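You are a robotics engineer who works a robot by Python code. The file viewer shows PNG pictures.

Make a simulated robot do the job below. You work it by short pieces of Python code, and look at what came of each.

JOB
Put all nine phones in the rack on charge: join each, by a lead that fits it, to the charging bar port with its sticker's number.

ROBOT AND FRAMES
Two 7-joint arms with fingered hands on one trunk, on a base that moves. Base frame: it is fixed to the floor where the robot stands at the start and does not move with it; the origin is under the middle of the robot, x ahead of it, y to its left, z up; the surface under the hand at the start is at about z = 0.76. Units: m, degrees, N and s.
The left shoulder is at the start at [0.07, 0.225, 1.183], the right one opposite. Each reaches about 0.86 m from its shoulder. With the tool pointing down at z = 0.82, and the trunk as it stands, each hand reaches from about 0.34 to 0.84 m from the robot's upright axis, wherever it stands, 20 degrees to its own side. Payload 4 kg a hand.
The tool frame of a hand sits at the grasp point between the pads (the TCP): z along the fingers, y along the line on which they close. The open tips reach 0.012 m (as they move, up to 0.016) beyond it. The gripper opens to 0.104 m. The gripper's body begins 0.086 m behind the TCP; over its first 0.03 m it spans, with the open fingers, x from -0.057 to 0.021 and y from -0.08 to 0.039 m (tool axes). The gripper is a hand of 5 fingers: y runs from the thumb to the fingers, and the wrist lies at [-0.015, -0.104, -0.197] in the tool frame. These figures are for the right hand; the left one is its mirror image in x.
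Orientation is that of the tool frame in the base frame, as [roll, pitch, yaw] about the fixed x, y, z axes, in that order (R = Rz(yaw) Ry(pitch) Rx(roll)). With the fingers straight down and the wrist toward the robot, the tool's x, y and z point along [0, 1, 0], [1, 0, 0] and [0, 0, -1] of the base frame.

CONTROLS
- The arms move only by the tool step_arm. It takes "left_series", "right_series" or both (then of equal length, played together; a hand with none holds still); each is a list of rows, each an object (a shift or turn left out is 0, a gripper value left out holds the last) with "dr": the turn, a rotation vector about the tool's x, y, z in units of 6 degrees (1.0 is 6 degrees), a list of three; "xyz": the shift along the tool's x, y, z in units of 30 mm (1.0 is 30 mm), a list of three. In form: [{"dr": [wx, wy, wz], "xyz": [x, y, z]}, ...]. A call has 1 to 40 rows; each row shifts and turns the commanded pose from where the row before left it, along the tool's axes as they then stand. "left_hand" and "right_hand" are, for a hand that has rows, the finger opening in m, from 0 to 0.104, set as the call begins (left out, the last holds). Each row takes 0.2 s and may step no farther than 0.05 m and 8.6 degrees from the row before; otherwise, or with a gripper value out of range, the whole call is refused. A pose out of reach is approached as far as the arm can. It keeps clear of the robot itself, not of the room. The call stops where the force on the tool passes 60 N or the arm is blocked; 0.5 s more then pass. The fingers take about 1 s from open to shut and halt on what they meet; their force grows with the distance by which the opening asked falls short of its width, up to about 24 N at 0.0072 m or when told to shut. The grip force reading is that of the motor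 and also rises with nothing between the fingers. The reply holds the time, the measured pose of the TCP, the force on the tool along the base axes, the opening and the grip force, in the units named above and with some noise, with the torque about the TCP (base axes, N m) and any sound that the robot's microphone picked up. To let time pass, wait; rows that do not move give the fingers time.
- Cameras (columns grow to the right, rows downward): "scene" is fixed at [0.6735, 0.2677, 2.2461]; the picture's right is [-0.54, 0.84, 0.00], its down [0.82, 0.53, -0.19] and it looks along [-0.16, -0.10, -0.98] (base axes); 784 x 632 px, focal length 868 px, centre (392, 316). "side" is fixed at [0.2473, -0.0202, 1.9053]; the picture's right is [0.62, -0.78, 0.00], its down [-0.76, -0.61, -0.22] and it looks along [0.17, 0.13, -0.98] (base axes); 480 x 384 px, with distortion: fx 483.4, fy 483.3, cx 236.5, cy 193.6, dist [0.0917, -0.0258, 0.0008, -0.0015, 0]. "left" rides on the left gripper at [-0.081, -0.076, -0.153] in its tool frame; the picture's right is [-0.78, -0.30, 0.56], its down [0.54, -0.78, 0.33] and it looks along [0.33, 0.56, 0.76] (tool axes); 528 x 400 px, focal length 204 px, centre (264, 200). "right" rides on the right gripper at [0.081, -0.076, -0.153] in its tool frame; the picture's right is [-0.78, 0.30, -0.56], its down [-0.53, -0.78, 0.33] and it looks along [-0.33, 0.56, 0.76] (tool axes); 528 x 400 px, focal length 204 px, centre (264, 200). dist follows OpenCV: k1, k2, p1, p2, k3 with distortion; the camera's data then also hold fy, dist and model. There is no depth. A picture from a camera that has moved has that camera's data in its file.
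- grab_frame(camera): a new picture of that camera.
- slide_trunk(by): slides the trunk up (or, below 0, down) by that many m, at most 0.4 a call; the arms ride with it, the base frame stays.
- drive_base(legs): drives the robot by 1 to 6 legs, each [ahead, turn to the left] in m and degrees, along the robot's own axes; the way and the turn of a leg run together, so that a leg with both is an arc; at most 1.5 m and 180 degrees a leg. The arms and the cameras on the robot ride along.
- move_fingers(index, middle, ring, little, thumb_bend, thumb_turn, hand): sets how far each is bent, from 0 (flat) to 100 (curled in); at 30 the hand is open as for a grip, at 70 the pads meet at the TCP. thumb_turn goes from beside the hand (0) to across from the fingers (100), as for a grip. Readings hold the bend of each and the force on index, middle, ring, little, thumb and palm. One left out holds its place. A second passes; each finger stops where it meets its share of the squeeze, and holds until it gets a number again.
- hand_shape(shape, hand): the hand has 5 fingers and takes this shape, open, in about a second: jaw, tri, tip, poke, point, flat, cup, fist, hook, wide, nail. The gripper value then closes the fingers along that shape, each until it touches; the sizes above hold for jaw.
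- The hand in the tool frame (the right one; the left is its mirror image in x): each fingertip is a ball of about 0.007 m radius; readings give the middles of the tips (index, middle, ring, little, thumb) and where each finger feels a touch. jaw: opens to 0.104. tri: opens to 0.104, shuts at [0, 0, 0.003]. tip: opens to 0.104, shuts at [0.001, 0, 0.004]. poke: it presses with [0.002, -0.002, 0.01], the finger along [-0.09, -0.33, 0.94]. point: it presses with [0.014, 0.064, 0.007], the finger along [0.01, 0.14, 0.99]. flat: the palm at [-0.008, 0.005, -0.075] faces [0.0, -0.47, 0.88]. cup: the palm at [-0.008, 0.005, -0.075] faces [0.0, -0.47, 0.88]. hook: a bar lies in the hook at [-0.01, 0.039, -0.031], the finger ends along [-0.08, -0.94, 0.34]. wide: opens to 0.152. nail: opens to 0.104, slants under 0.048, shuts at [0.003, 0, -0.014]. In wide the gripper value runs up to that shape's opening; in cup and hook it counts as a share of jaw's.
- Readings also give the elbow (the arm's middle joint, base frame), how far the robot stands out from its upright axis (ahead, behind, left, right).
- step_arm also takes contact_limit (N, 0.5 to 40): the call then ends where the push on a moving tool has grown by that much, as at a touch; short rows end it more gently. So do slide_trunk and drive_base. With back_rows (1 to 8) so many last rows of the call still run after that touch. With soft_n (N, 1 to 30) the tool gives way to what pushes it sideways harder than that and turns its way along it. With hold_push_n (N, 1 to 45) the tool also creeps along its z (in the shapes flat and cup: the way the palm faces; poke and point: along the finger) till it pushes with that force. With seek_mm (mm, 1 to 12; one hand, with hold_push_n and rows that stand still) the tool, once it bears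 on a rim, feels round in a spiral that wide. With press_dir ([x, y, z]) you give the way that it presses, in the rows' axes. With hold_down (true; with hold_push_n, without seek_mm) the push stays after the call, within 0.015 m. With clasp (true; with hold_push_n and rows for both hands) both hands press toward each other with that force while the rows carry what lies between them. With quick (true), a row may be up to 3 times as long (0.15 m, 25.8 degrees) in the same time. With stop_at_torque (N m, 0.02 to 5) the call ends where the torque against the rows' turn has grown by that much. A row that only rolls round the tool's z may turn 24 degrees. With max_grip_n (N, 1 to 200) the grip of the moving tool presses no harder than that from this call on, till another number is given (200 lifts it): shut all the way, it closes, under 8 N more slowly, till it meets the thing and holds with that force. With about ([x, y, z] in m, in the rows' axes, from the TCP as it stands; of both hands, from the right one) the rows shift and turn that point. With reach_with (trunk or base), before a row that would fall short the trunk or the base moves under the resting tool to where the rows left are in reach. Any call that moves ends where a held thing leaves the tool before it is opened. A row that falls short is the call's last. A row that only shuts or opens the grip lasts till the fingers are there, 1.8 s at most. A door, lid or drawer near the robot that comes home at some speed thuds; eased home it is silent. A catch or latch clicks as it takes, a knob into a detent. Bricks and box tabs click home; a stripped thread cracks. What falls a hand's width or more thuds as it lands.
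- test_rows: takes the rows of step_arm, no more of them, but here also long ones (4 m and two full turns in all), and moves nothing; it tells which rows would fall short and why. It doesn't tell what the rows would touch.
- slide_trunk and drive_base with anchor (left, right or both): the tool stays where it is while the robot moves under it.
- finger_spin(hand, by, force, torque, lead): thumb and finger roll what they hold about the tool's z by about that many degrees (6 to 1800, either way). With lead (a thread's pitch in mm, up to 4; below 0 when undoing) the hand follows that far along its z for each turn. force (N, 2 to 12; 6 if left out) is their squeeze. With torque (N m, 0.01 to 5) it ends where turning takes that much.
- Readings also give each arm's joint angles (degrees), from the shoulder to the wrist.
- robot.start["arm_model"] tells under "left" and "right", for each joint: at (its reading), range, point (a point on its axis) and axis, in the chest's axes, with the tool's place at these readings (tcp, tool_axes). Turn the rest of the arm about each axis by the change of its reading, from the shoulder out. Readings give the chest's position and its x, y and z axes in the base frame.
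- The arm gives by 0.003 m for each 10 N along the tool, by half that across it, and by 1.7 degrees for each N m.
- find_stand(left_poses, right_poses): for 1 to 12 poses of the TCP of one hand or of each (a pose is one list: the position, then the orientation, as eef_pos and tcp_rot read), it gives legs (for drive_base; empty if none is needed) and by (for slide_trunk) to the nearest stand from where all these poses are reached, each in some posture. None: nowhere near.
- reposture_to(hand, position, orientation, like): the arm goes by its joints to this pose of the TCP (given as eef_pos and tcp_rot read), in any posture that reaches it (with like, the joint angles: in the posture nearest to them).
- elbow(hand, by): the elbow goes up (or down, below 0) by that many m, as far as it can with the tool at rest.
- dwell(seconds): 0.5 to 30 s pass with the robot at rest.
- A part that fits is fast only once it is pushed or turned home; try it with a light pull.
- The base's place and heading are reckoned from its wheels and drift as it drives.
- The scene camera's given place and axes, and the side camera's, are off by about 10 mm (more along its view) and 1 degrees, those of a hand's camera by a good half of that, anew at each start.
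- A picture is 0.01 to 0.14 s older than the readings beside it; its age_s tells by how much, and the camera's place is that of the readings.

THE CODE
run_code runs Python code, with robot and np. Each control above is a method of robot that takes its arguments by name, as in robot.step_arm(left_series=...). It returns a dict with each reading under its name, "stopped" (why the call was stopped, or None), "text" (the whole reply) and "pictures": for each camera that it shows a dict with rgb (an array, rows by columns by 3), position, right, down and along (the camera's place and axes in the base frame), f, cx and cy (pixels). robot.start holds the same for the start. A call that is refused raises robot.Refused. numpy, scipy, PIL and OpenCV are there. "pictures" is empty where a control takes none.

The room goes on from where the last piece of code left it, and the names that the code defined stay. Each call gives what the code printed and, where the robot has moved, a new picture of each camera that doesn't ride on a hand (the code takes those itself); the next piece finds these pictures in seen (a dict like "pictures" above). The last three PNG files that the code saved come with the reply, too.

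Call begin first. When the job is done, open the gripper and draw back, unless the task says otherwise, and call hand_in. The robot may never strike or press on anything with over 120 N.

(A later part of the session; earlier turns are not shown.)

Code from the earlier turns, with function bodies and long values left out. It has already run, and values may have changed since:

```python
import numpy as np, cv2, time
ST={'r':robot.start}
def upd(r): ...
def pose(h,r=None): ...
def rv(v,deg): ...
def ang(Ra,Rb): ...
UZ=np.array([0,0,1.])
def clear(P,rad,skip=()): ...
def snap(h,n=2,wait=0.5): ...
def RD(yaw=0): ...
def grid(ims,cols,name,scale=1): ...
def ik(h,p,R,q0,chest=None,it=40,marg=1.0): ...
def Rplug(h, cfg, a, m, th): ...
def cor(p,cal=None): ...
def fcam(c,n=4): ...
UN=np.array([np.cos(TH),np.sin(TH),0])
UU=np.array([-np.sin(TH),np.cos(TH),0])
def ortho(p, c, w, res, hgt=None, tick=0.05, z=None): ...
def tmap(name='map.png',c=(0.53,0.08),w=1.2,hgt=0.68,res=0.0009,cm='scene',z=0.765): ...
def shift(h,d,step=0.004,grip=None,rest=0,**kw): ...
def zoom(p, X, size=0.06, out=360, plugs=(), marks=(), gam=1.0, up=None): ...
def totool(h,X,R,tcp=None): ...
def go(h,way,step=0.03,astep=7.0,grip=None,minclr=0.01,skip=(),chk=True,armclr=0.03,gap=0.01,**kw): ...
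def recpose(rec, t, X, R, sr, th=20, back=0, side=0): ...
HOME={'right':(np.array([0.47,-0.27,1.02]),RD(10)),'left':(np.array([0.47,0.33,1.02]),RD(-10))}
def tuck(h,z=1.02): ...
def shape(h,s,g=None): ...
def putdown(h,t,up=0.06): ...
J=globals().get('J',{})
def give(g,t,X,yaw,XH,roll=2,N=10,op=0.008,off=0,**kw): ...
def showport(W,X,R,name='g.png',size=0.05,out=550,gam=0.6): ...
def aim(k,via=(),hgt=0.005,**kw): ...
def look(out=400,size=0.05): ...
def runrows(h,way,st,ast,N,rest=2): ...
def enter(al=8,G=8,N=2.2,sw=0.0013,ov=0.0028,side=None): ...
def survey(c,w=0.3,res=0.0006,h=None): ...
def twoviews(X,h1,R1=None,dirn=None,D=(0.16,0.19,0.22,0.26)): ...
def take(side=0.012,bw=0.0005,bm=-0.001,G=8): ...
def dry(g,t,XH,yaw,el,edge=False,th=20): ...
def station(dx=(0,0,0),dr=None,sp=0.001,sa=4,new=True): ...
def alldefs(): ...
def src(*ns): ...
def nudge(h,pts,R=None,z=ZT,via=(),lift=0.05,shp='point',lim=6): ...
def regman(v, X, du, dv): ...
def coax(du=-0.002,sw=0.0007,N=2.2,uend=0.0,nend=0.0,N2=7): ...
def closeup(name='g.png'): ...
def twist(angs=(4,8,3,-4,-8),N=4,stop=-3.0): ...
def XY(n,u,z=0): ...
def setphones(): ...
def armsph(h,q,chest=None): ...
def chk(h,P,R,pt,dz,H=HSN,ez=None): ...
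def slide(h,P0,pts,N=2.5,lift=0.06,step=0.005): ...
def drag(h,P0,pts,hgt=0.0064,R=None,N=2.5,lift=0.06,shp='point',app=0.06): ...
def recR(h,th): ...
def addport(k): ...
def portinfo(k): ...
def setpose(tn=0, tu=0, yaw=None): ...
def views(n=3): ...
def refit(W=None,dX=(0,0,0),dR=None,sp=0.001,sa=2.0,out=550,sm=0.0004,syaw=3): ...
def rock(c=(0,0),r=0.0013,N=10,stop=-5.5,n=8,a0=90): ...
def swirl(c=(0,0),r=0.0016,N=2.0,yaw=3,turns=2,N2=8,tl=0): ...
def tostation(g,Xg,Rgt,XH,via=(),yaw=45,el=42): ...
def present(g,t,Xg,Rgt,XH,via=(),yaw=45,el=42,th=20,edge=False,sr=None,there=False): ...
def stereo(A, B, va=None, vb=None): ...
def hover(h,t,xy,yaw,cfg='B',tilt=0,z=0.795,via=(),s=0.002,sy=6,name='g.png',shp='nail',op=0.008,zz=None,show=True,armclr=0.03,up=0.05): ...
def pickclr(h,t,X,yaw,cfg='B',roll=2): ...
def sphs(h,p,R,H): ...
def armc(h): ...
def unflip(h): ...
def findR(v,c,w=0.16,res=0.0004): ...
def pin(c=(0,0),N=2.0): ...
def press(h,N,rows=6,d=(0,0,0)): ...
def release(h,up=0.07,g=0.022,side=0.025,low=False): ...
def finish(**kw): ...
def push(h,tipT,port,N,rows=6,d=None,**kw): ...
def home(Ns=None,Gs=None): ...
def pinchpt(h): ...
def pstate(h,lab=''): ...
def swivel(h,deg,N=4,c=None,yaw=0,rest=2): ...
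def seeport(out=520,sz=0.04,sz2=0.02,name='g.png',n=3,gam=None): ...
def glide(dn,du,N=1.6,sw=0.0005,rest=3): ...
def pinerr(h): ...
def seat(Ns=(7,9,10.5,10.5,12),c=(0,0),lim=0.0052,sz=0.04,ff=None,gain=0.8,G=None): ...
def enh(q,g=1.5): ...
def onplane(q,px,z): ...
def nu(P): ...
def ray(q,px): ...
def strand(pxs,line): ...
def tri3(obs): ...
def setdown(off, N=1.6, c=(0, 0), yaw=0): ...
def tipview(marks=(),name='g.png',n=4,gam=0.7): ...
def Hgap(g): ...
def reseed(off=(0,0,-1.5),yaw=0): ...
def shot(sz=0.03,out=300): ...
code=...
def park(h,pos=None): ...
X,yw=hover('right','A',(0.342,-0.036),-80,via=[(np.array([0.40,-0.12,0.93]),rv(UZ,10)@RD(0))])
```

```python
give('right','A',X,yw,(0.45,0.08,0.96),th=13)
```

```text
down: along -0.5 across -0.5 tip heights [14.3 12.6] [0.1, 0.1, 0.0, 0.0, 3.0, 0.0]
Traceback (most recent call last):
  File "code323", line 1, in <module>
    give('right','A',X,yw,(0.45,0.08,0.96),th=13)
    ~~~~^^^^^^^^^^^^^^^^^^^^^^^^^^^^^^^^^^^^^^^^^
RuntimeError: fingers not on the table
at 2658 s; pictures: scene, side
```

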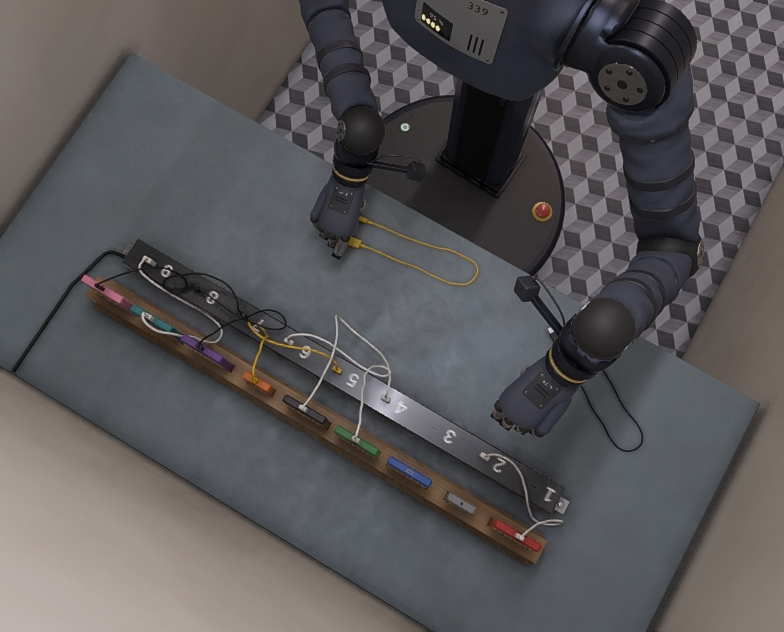

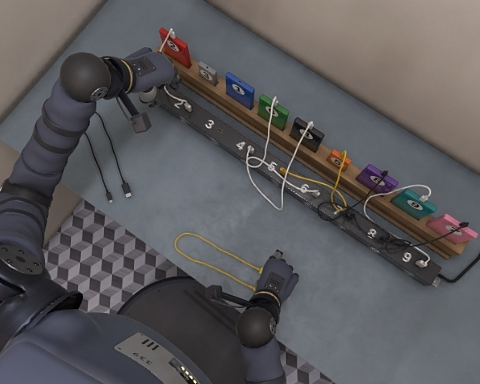

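```python
shift('right',UZ*0.05,0.02)
drag('right',(0.320,-0.040),[(0.362,-0.033)],hgt=0.0,R=rv(UZ,55)@RD(0),N=1.5,lift=0.06)
go('right',(np.array([0.38,-0.13,0.87]),rv(UZ,15)@RD(0)),minclr=0.005)
survey((0.35,-0.01),0.2,0.0004,'right')
```

```text
down [ 0.3198 -0.0398  0.7659] True
slid [ 0.362  -0.0333  0.7642] [-1.1, -0.2, 1.9] None
at 2674 s; pictures: scene, side, g.png
```

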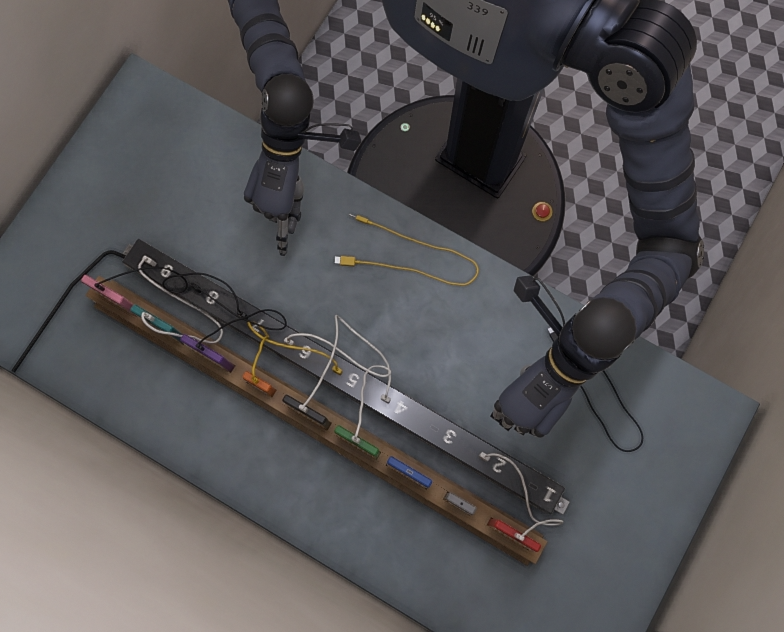

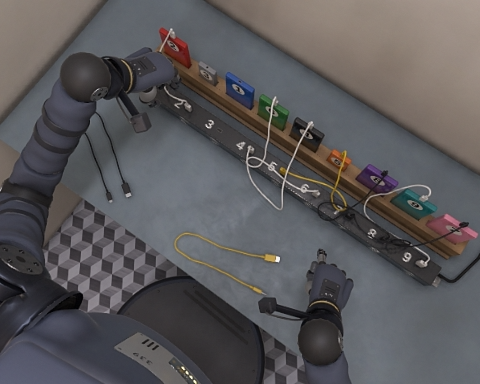

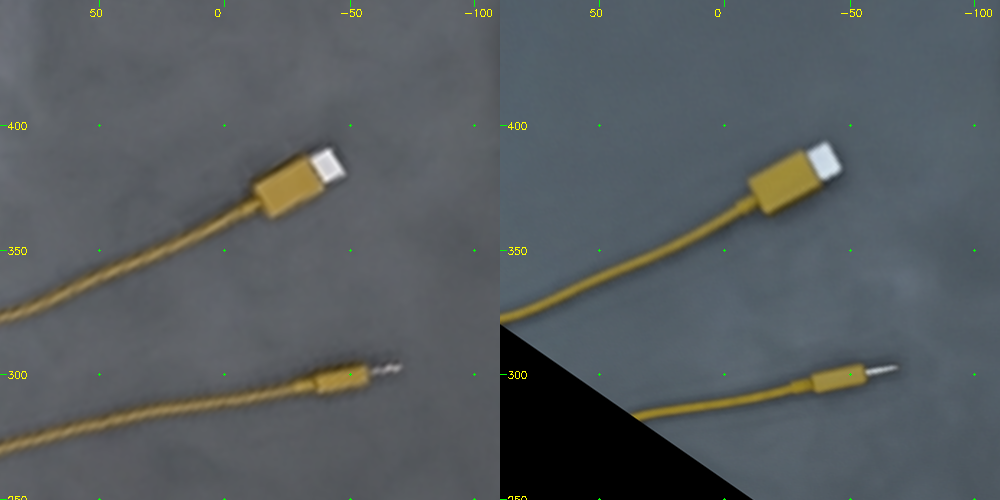

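```python
X,yw=hover('right','A',(0.376,-0.025),-60,name='g1.png')
assert np.linalg.norm(X[:2]-[0.376,-0.025])<0.004 and abs(yw+60)<6
give('right','A',X,yw,(0.45,0.08,0.96),th=13)
```

```text
plug [ 0.3771 -0.0248  0.7633] -61.8 q [4.9, 24.9, -49.4, 113.4, 4.6, -63.0, 26.5] elbow [0.1096, -0.3489, 0.9633] pick clearance ((0.0993, 'bar', 2), (0.1458, 'table', 11))
down: along 0.4 across 0.8 tip heights [8.3 9.2] [0.0, 0.1, 0.0, 0.1, 4.2, 0.1]
shut: heights [7.6 8. ] 0.0116 [10.9, 0.0, 0.0, 0.0, 10.2, 0.1] None
lift None 0.0105 [7.8, 0.0, 0.1, 0.0, 8.2, 0.0]
 t 2688.0 gap 0.0103 ff [7.9, 0.0, 0.1, 0.0, 8.0, 0.0] F [0.2, -0.5, 0.1] tips [0.0028, 0.012, -0.0131] [0.0034, -0.0154, -0.0149] touch [[-0.0004, 0.0075, -0.0081], None, None, None, [-0.001, -0.0086, -0.0081]] pos [0.4534, 0.0808, 0.9479] stop None []
fit shift [-1.2 -1.6 -0.9] [ 2.3 -3.9  4.1] receiver sees it off by [-0.1  0.5  0.2]
at 2689 s; pictures: scene, side, g1.png, g.png
```

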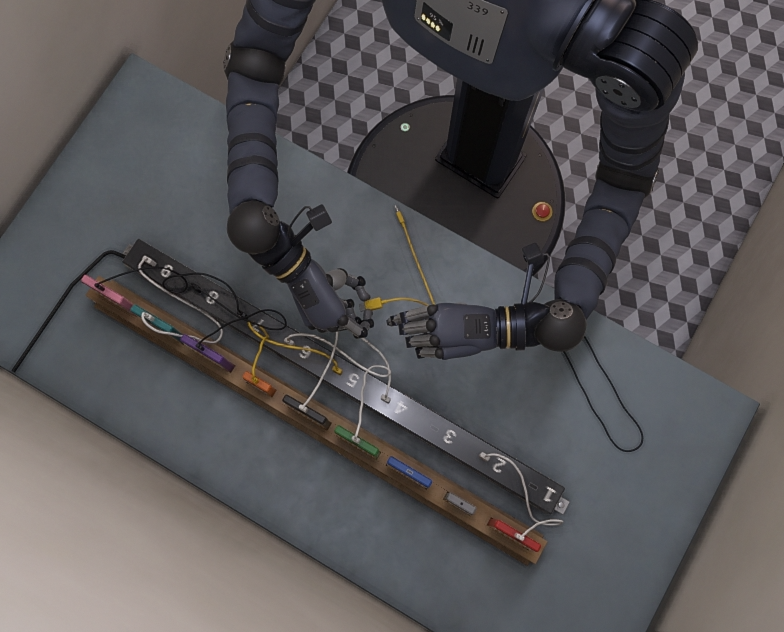

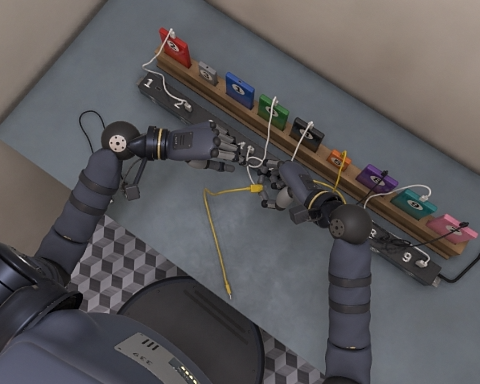

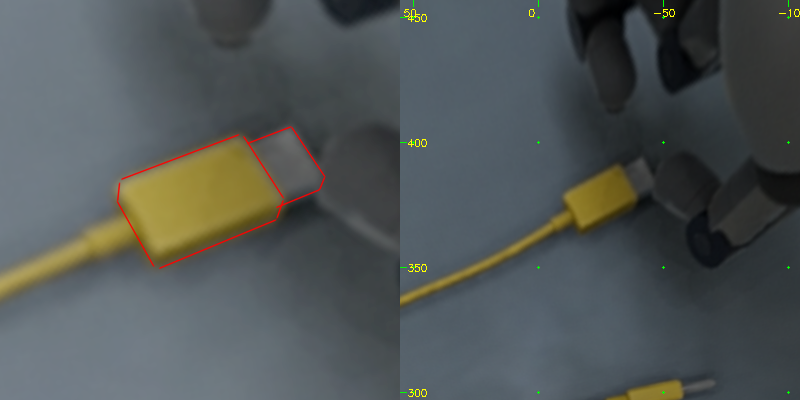

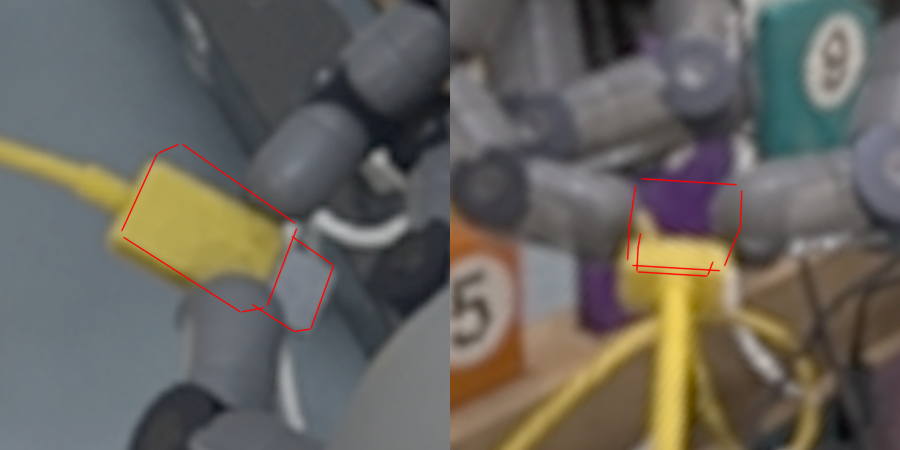

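```python
station(dx=(-0.0003,-0.0012,-0.005),dr=rv([0,1,0],-30),sp=0.002,sa=7,new=False)
print(J['R'].round(2))
```

```text
fit shift [-0.1  0.3 -2.3] [ 4.2  3.4 -1.1] receiver sees it off by [-0.1 -0.2 -0.3]
[[ 0.67  0.73  0.13]
 [-0.69  0.68 -0.24]
 [-0.26  0.07  0.96]]
at 2689 s; pictures: g.png
```

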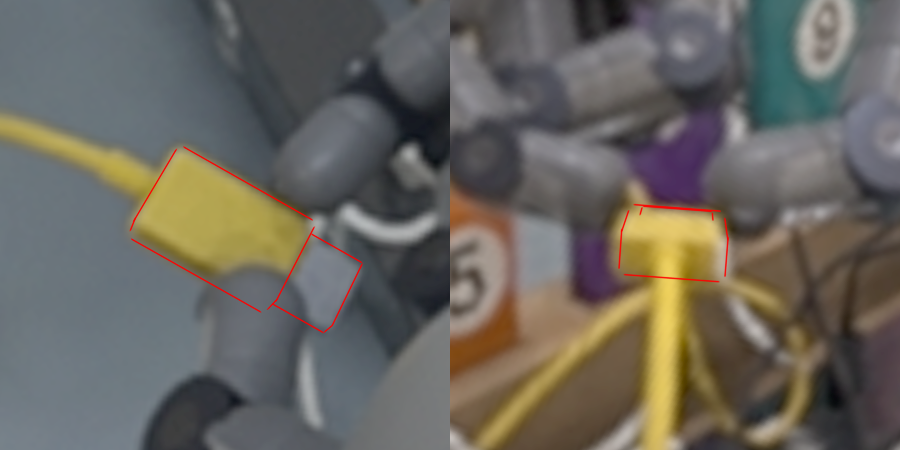

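```python
p,R=recpose('left','A',J['X'],J['R'],J['sr'],J['th'],0,0); q,e=ik('left',p,R,ST['r']['left_joint angles'],it=80); print(q.round(),e,clear(*armsph('left',q)))
assert e<1e-3
p0,R0=recpose('left','A',J['X'],J['R'],J['sr'],J['th'],0.045,0.035)
go('left',(p0,R0),gap=None,step=0.02,astep=7)
X0,Rr=J['Xa'],J['R']; J['Xg'],J['Rgt']=totool('right',X0,Rr)
station(sp=0.0012,sa=4)
```

```text
[ -8.  -2.  12.  97. 112. -73. -98.] 0.00022297664780229553 (0.11, 'table', 11)
 t 2693.1 gap 0.0103 ff [8.1, 0.0, 0.1, 0.0, 8.2, 0.0] F [0.1, -0.5, -0.2] tips [0.0028, 0.012, -0.0131] [0.0034, -0.0154, -0.0149] touch [[-0.0008, 0.0061, -0.0083], None, None, None, [-0.0007, -0.009, -0.0081]] pos [0.4534, 0.0807, 0.9478] stop None []
fit shift [ 0.1  0.4 -0.1] [-1.6  4.6  1.5] receiver sees it off by [ 0.   0.1 -0.1]
at 2693 s; pictures: scene, side, g.png
```

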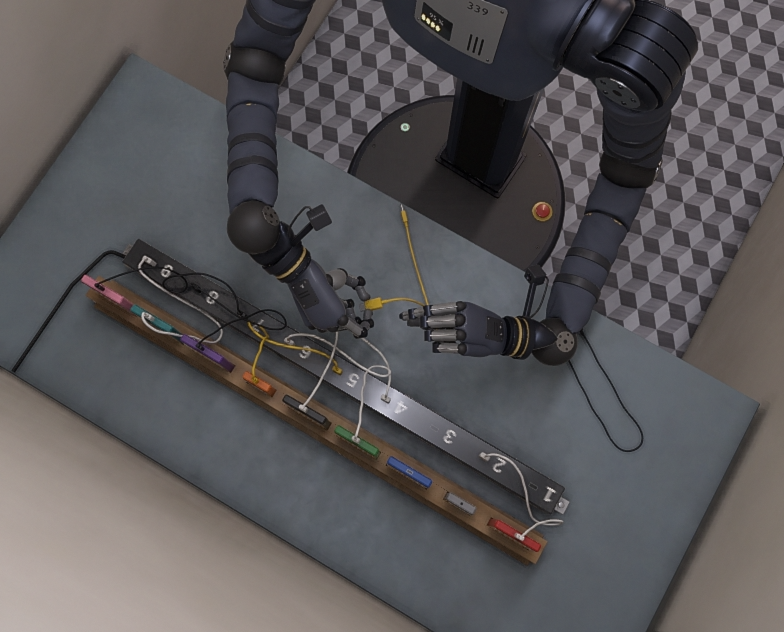

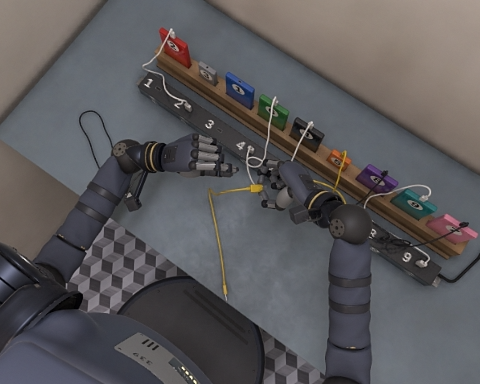

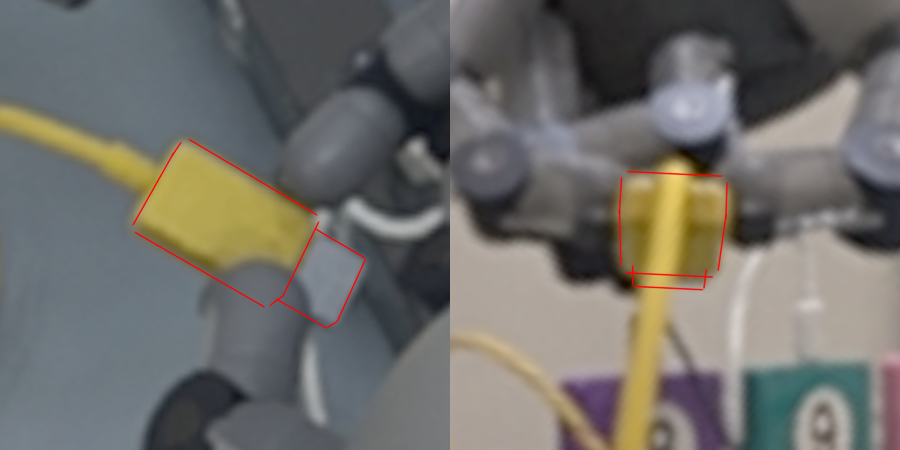

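```python
take()
aim(3,via=[(0.46,0.19,0.95),(0.50,0.255,0.90)],hgt=0.005)
print(J['W'][0]['position']-J['port']); pstate('left')
```

```text
receiver off (a,w,m) [ 1.  -1.  -0.6] [0.0, 0.1, 0.0, 0.0, 0.1, 0.0]
shut t 2701.4 gap 0.0041 ff [8.5, 0.0, 0.0, 0.0, 7.4, 0.1] F [1.3, 0.2, 1.0] tips [-0.0009, 0.0069, 0.0045] [-0.0002, -0.0114, 0.0011] touch [[-0.001, 0.0035, 0.005], None, None, None, [-0.0002, -0.005, 0.0017]] pos [0.4452, 0.0861, 0.9561] stop None []
t 2706.8 touch-ball idx [-0.3 -4.1 -0.5] th [-0.5  4.4 -1.2] centres apart 17.2 mid touch [-0.7 -1.5  3.1] N 7.7
centre-pinch (a,w,m) [2.  1.3 0.1]
elbow [0.1336, 0.3336, 0.9599]
reg [array([ 1.1, -1.5,  0.9]), array([-0.1,  0.2, -0. ])]
t 2720.6 touch-ball idx [-0.1 -3.5  0.2] th [-1.4  3.8 -0.3] centres apart 15.7 mid touch [-1.1 -2.3  3.7] N 7.5
tilt n -1.2 u -0.0 yaw -0.1 tip err [-1.4 -1.2  6.2] centre-pinch (a,w,m) [ 1.5  0.  -0. ]
fit moved [-0.3 -0.9 -0.1] [0.1 1.1 0.2] tips [-0.0011  0.0054  0.0041] [ 0.0004 -0.0102  0.0033] 7.5
[-0.157  -0.1112  0.0623]
 pinch [-0.9 -1.2 29.7] lineyaw -6.3 lean -13.4 F [ 0.1  0.3 -0.1] ff 7.5 7.7 dx -1.5 dy 15.6
at 2721 s; pictures: scene, side, g0.png, g.png
```

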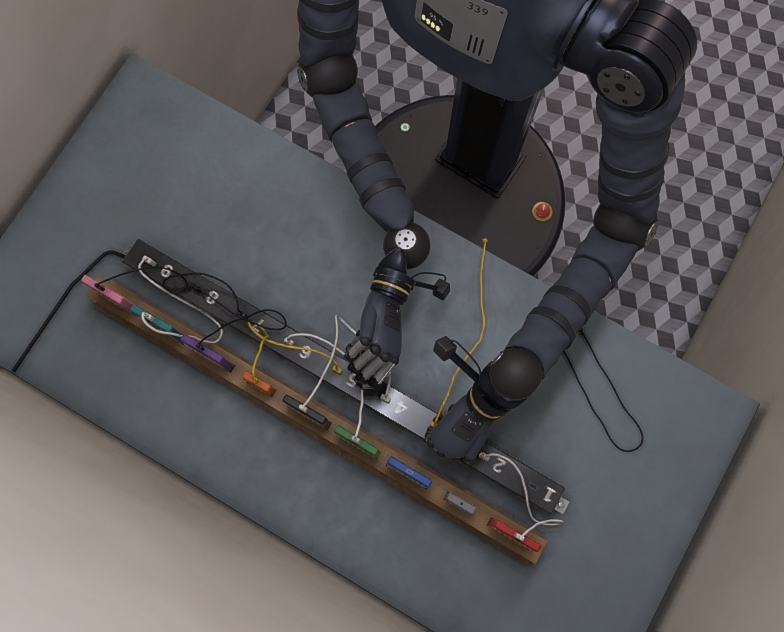

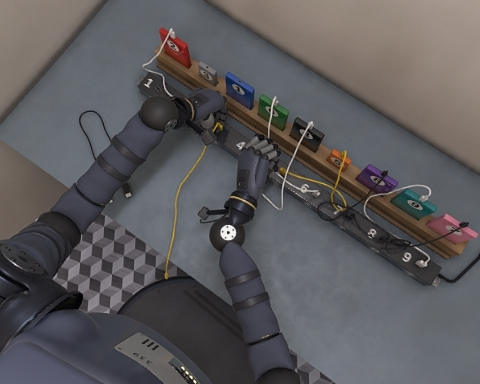

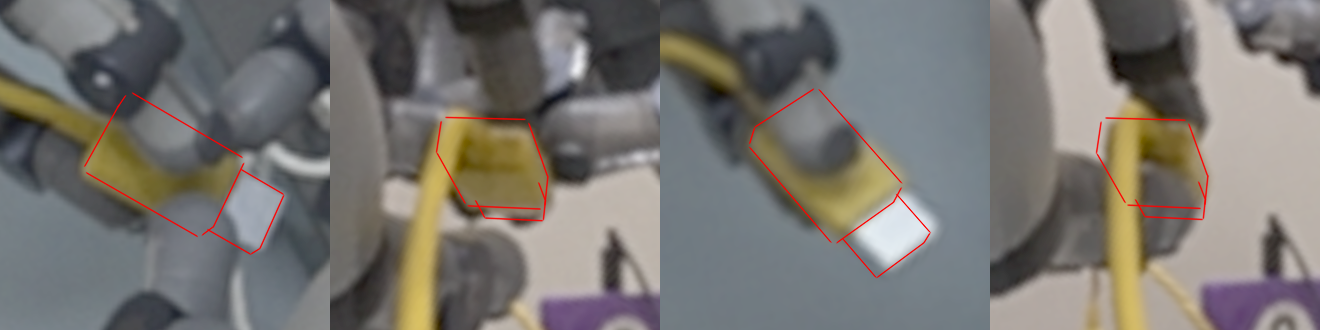

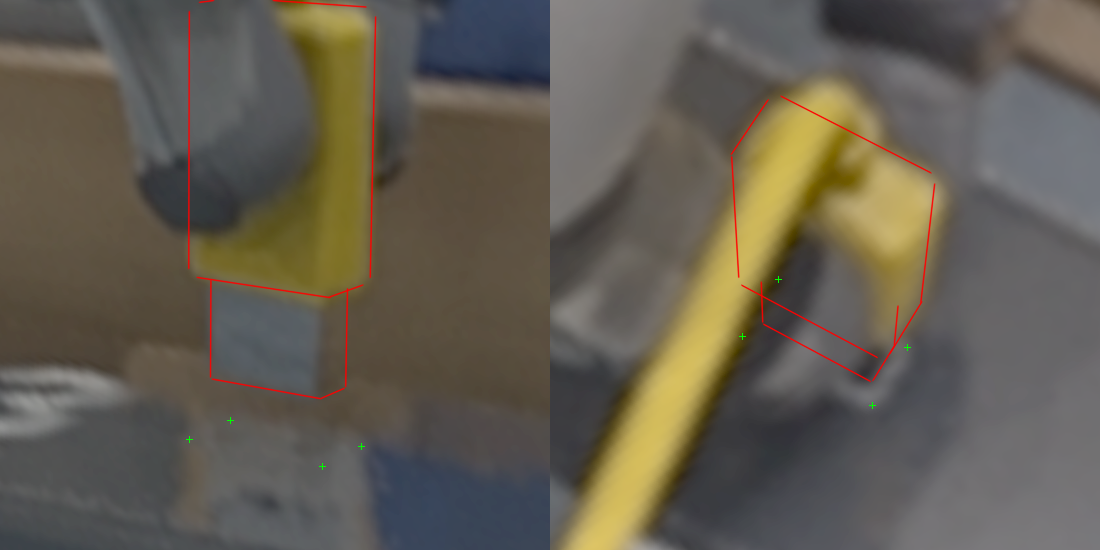

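```python
txt=open('lib62.py').read(); i=txt.rindex('def enter('); j=txt.index('\ndef ',i+5) if '\ndef ' in txt[i+5:] else len(txt)
code=txt[i:j].replace("**(dict(max_grip_n=10) if t=='A' else {})","")+'\n'
open('lib64.py','a').write(code); exec(code)
d=enter(ov=0.0032); pstate('left'); closeup('g1.png')
```

```text
edge [-0.3  3.1  1.2]
touch [-0.1  2.3  0.1] [ 0.  -0.6  2.5]
slid edge [ 0.1  8.5 -1.3] [-0.  -0.7  2.2]
4.5N edge [ 2.4  9.3 -0.5] [-0.1 -1.1  3.7]
upright tip [-1.5  1.2 -0.9] [ 0.6 -0.4  4.2]
push 7 err [-1.2  1.2 -1.3] F(n,u,z) [ 0.1 -0.2  5.9] ff 9.7 8.9 dx -0.5 heard None 
 pinch [-1.7  0.8 22.5] lineyaw -2.6 lean -13.5 F [ 0.1 -0.2  5.9] ff 9.7 8.9 dx -0.5 dy 16.7
at 2736 s; pictures: scene, side, g.png, g1.png
```

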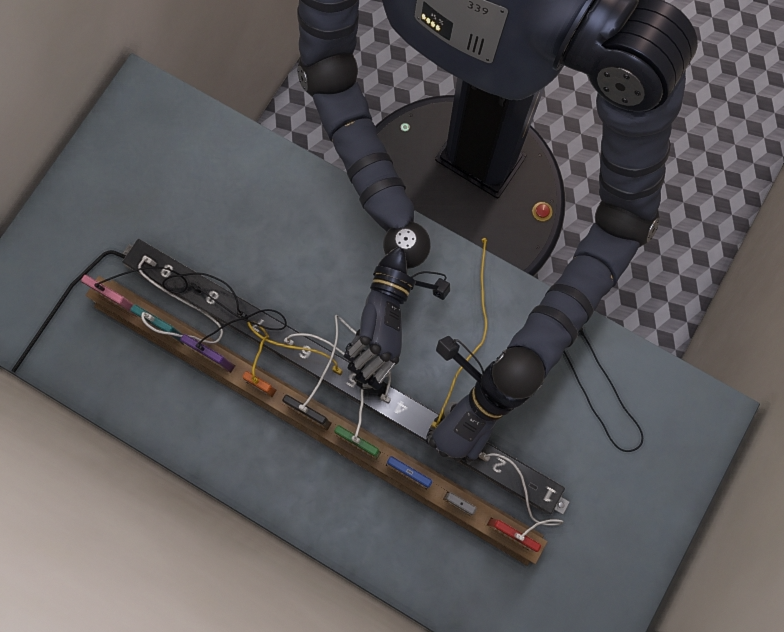

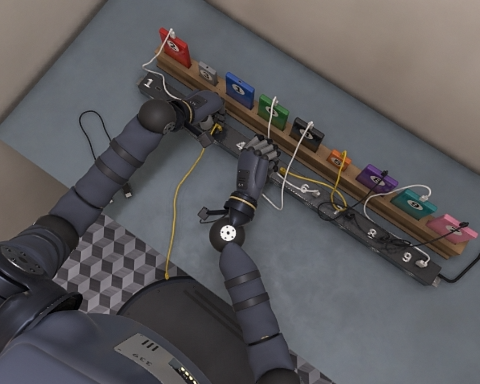

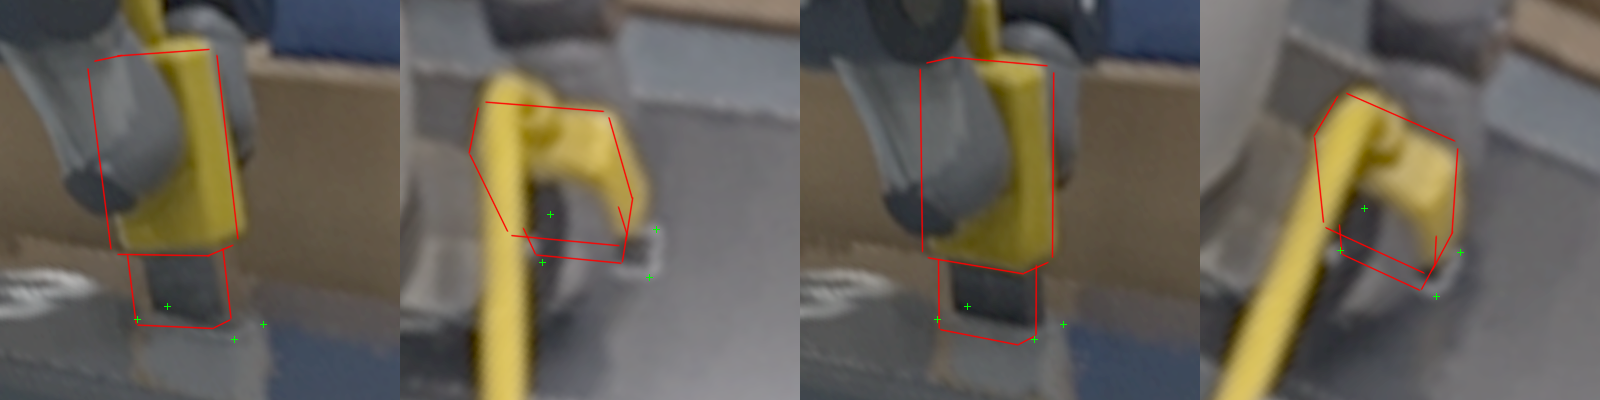

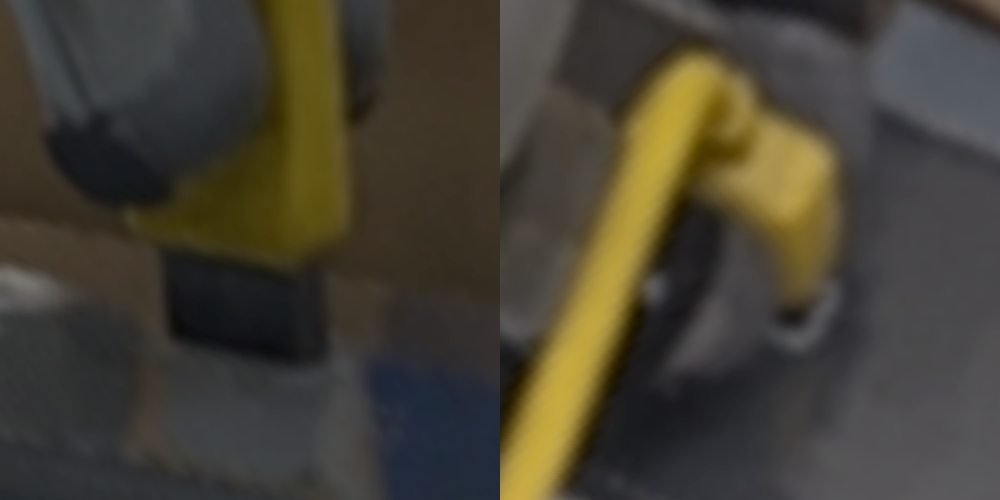

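```python
ims=[]
r=push('left',J['tipT'],J['port'],2,6)
r=glide(0.0005,-0.0012,N=1.8,sw=0.0006); ims.append(shot(0.035))
for y in (0,-3,-3,3,3,3):
    r=swivel('left',0,5,c=(-0.0008,0.0),yaw=y,rest=3); ims.append(shot(0.035))
    if pinerr('left')[2]<0.0205 or r.get('heard'): break
grid(ims,4,'g.png'); closeup('g1.png')
```

```text
push 2 err [-2.   0.9 -0.7] F(n,u,z) [0.1 0.1 3.2] ff 8.2 8.0 dx -0.5 heard None 
glide tip [-1.2 -0.1 -1.6]
 pinch [-1.6 -0.4 22.3] lineyaw -2.8 lean -13.6 F [-0.4  0.2  1.1] ff 8.0 8.3 dx -0.5 dy 16.7  
swivel pinch [-1.7 -0.8 21.4] lineyaw -2.7 lean -13.7 F [-0.2 -0.9  3.6] ff 7.9 8.5 dx -0.5 dy 16.7  
swivel pinch [ 0.5  0.  19.5] lineyaw -5.6 lean -13.6 F [-1.  -0.5  4.2] ff 7.7 8.8 dx -0.5 dy 16.7
at 2742 s; pictures: scene, side, g.png, g1.png
```

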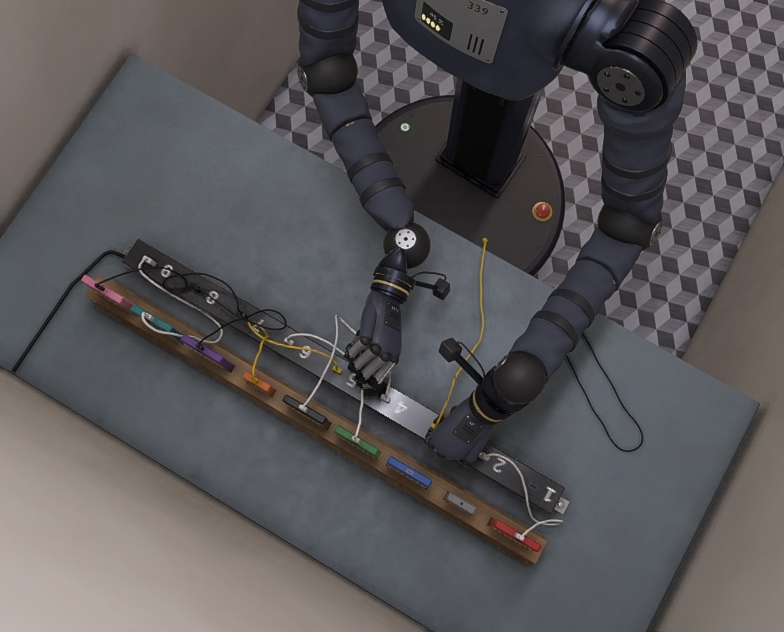

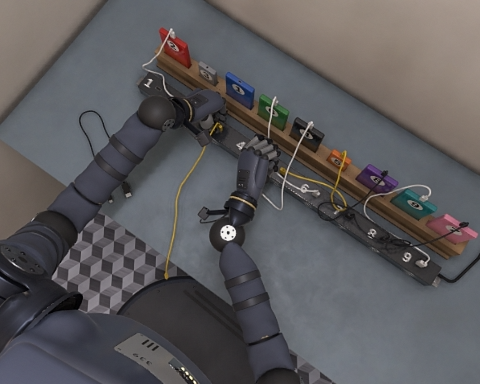

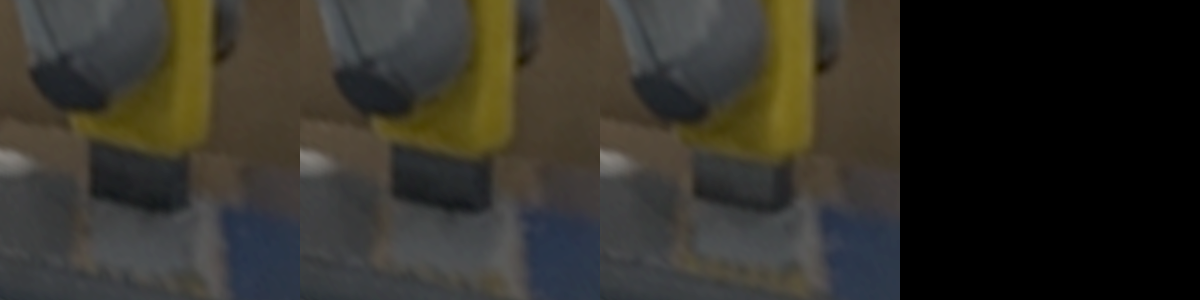

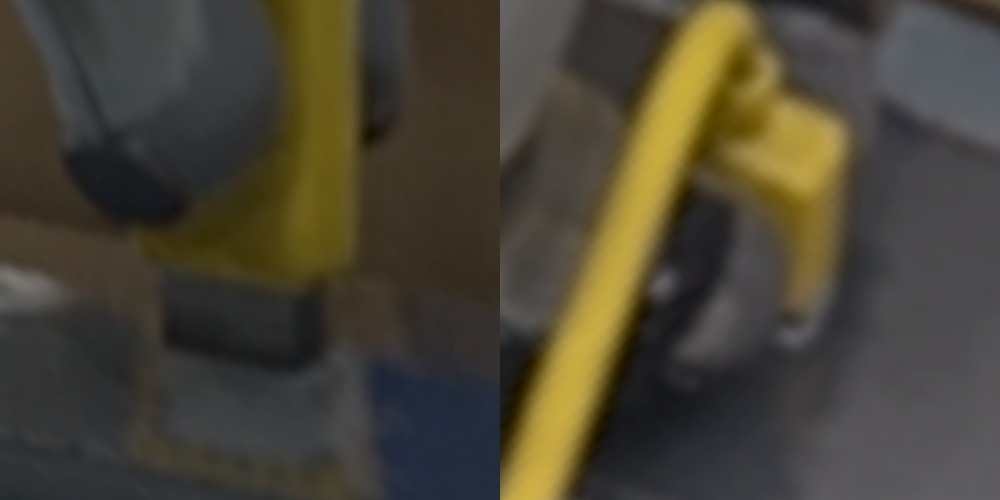

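```python
for N in (6,8):
    e=(np.array([-0.0015,0.0003])-pinerr('left')[:2])*0.8
    r=push('left',J['tipT'],J['port'],N,5,d=UN*e[0]+UU*e[1]); pstate('left')
if pinerr('left')[2]<0.0198: ok=home()
else: closeup()
```

```text
push 6 err [-0.8  0.5 -2.7] F(n,u,z) [-0.1  0.   5.5] ff 8.4 8.6 dx -0.5 heard None 
 pinch [-1.4  0.2 21.1] lineyaw -5.6 lean -13.6 F [-0.1  0.   5.5] ff 8.4 8.6 dx -0.5 dy 16.7  
push 8 err [ 0.3  0.7 -5.1] F(n,u,z) [-0.2 -0.2  6.6] ff 8.6 8.9 dx -0.5 heard None 
 pinch [-0.3  0.4 18.7] lineyaw -5.6 lean -13.6 F [-0.2 -0.2  6.6] ff 8.6 8.9 dx -0.5 dy 16.7  
push 11 err [ 0.7  1.6 -7.1] F(n,u,z) [-0.6 -0.5  9.7] ff 16.6 17.3 dx -1.3 heard None 
push 16 err [  0.4  -0.  -12. ] F(n,u,z) [-0.5 -0.5 12. ] ff 23.2 25.1 dx -0.5 heard snap 
push 2 err [ 1.   0.5 -9.1] F(n,u,z) [ 0.1 -0.3  7. ] ff 22.1 22.2 dx -0.5 heard None 
SNAPPED
at 2750 s; pictures: scene, side, g1.png
```

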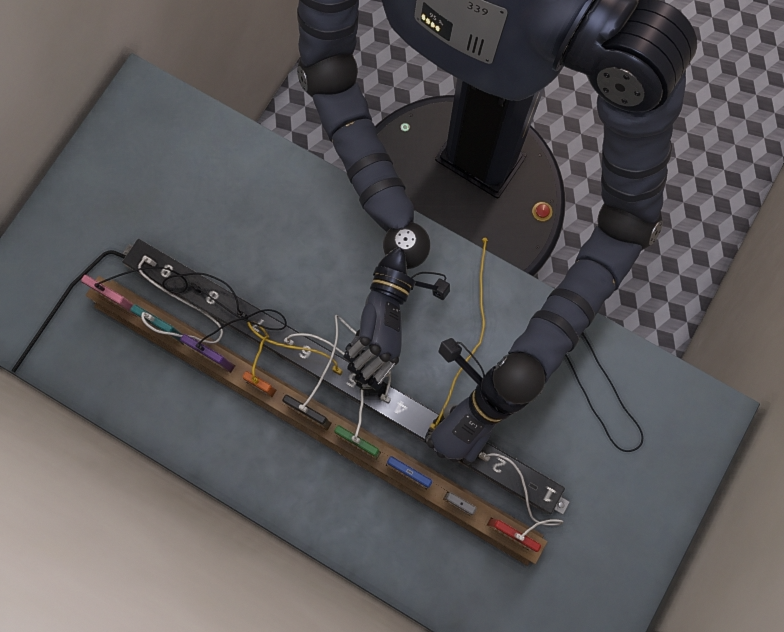

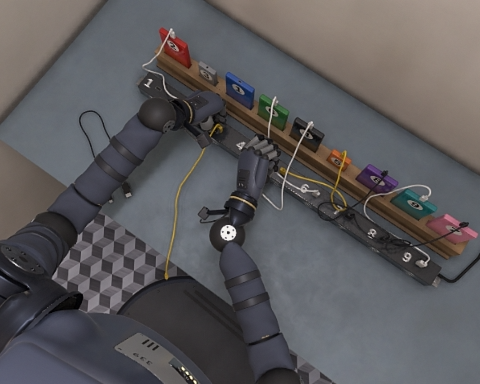

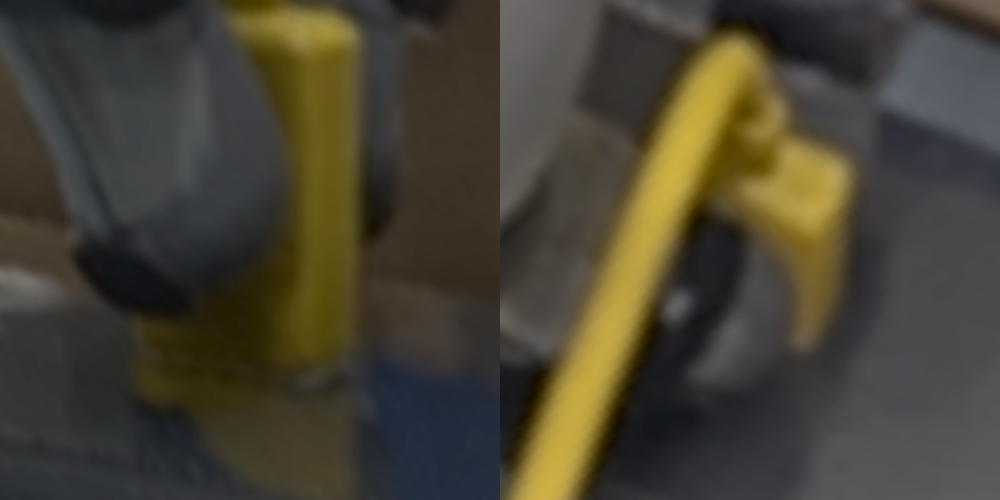

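```python
finish(side=0.012); J.pop('last')
vs=cor(fcam('scene',3)); vd=cor(fcam('side',4)); vr=cor(snap('right',2,0)); C=np.array([0.33,0.2,0.76])
qs=zoom(vs,C,0.42,600,up=[1,0,0]); qd=zoom(vd,C,0.42,600,up=[1,0,0]); grid([qs,qd,ortho(vs,C,0.42,0.0007)],3,'g.png')
```

```text
released None [-0.5, 0.1, -0.4] [0.0, 0.0, 0.0, 0.1, 0.0, 0.1] None
at 2769 s; pictures: scene, side, g.png
```

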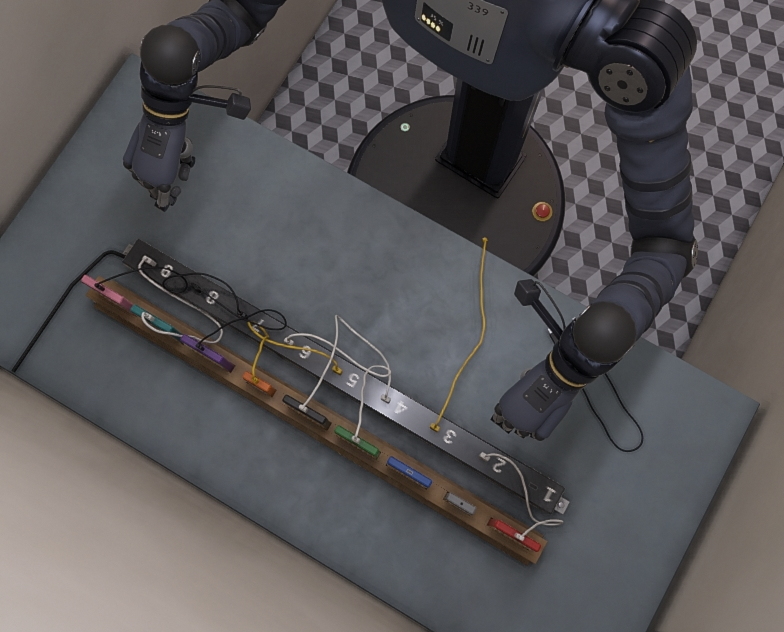

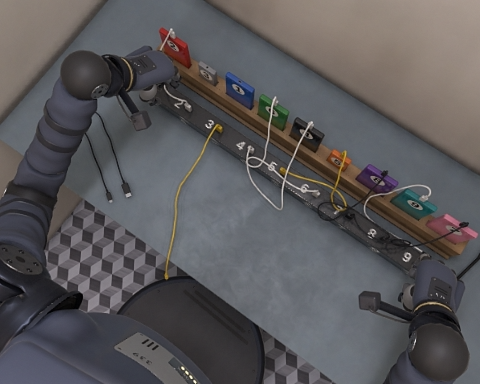

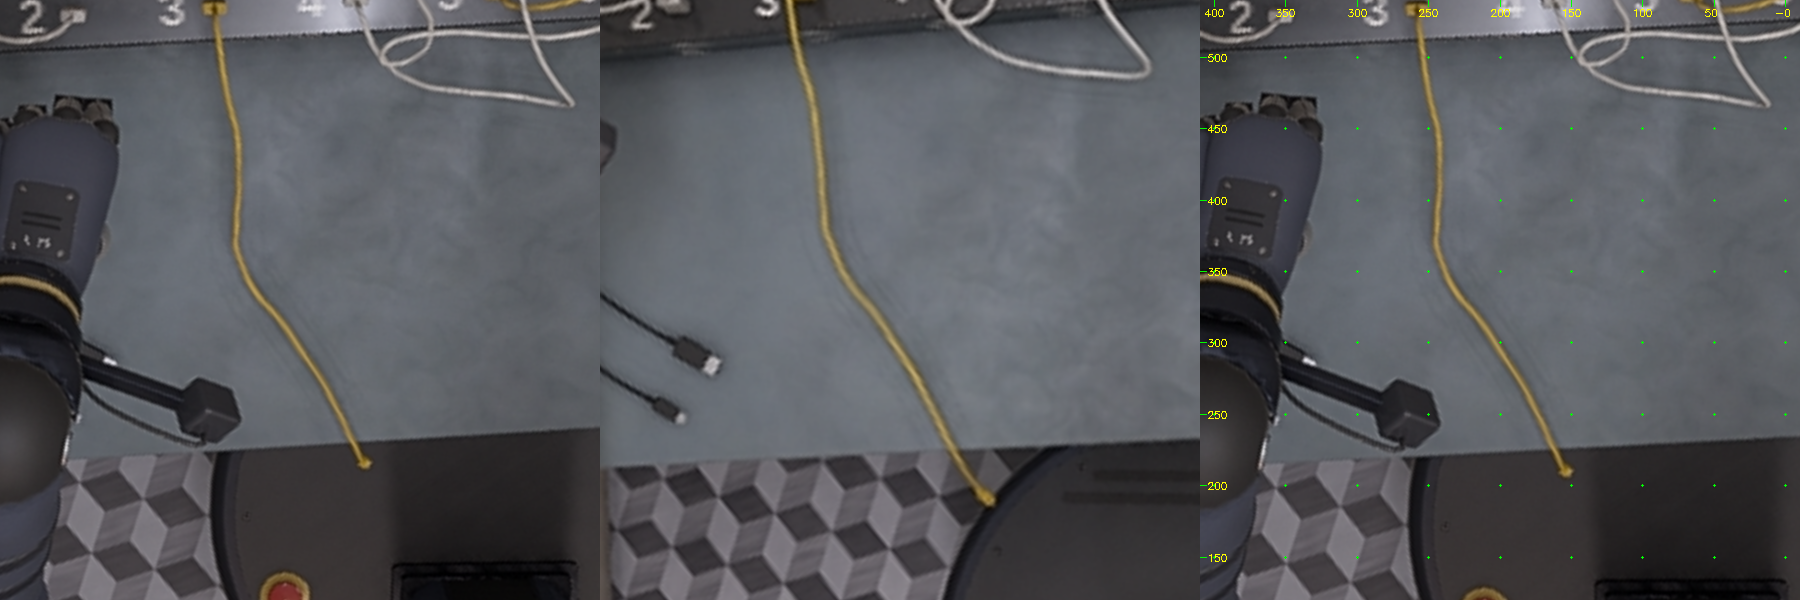

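```python
drag('left',(0.385,0.275),[(0.395,0.16),(0.405,0.06),(0.405,0.02)],hgt=0.0,R=rv(UZ,-35)@RD(0),N=1.5,lift=0)
vs=cor(fcam('scene',3)); vd=cor(fcam('side',4)); vl=cor(snap('left',2,0)); C=np.array([0.35,0.1,0.76])
grid([ortho(v,C,0.36,0.0007) for v in (vs,vd,vl)],3,'g.png')
```

```text
down [0.3836 0.2753 0.765 ] True
slid [0.3998 0.0969 0.7664] [-0.7, -0.3, 1.5] None
slid [0.4029 0.0191 0.7669] [0.8, -0.2, 0.7] None
at 2791 s; pictures: scene, side, g.png
```

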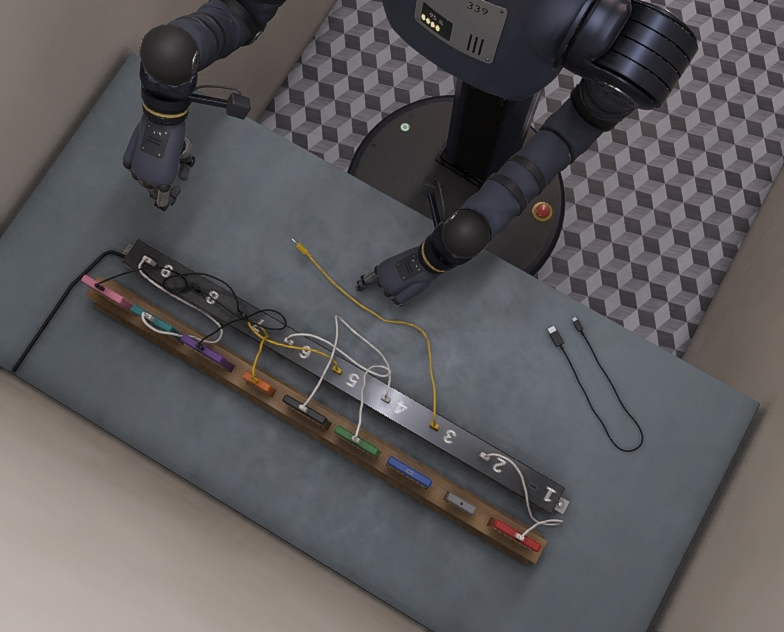

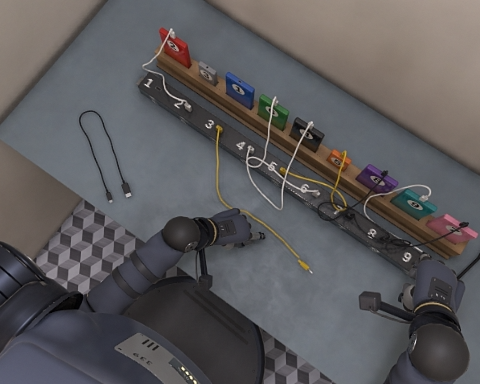

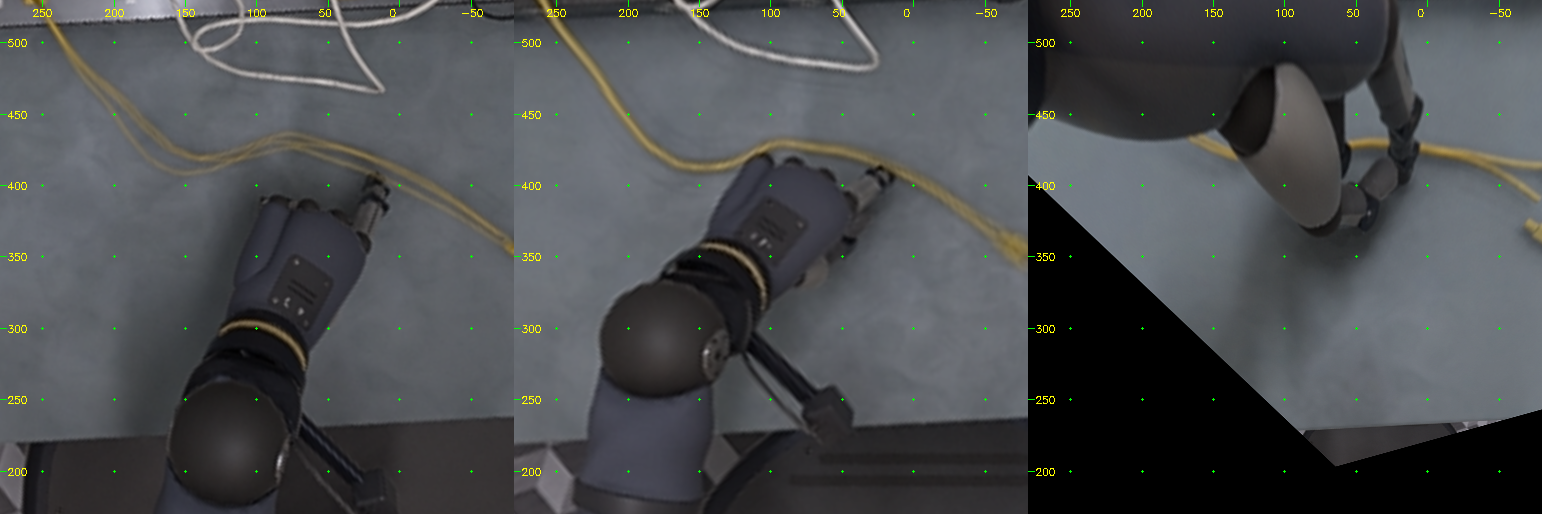

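```python
shift('left',UZ*0.10,0.015)
go('left',[(np.array([0.42,0.25,0.98]),rv(UZ,-15)@RD(0)),HOME['left']],minclr=0.004); shape('left','tip',0.024)
upd(robot.dwell(seconds=3)); v1=cor(fcam('scene',1)); upd(robot.dwell(seconds=2)); v2=cor(fcam('scene',1))
C=np.array([0.39,0.03,0.763]); grid([ortho(v,C,0.4,0.0006) for v in (v1,v2)],2,'g.png')
```

```text
at 2808 s; pictures: scene, side, g.png
```

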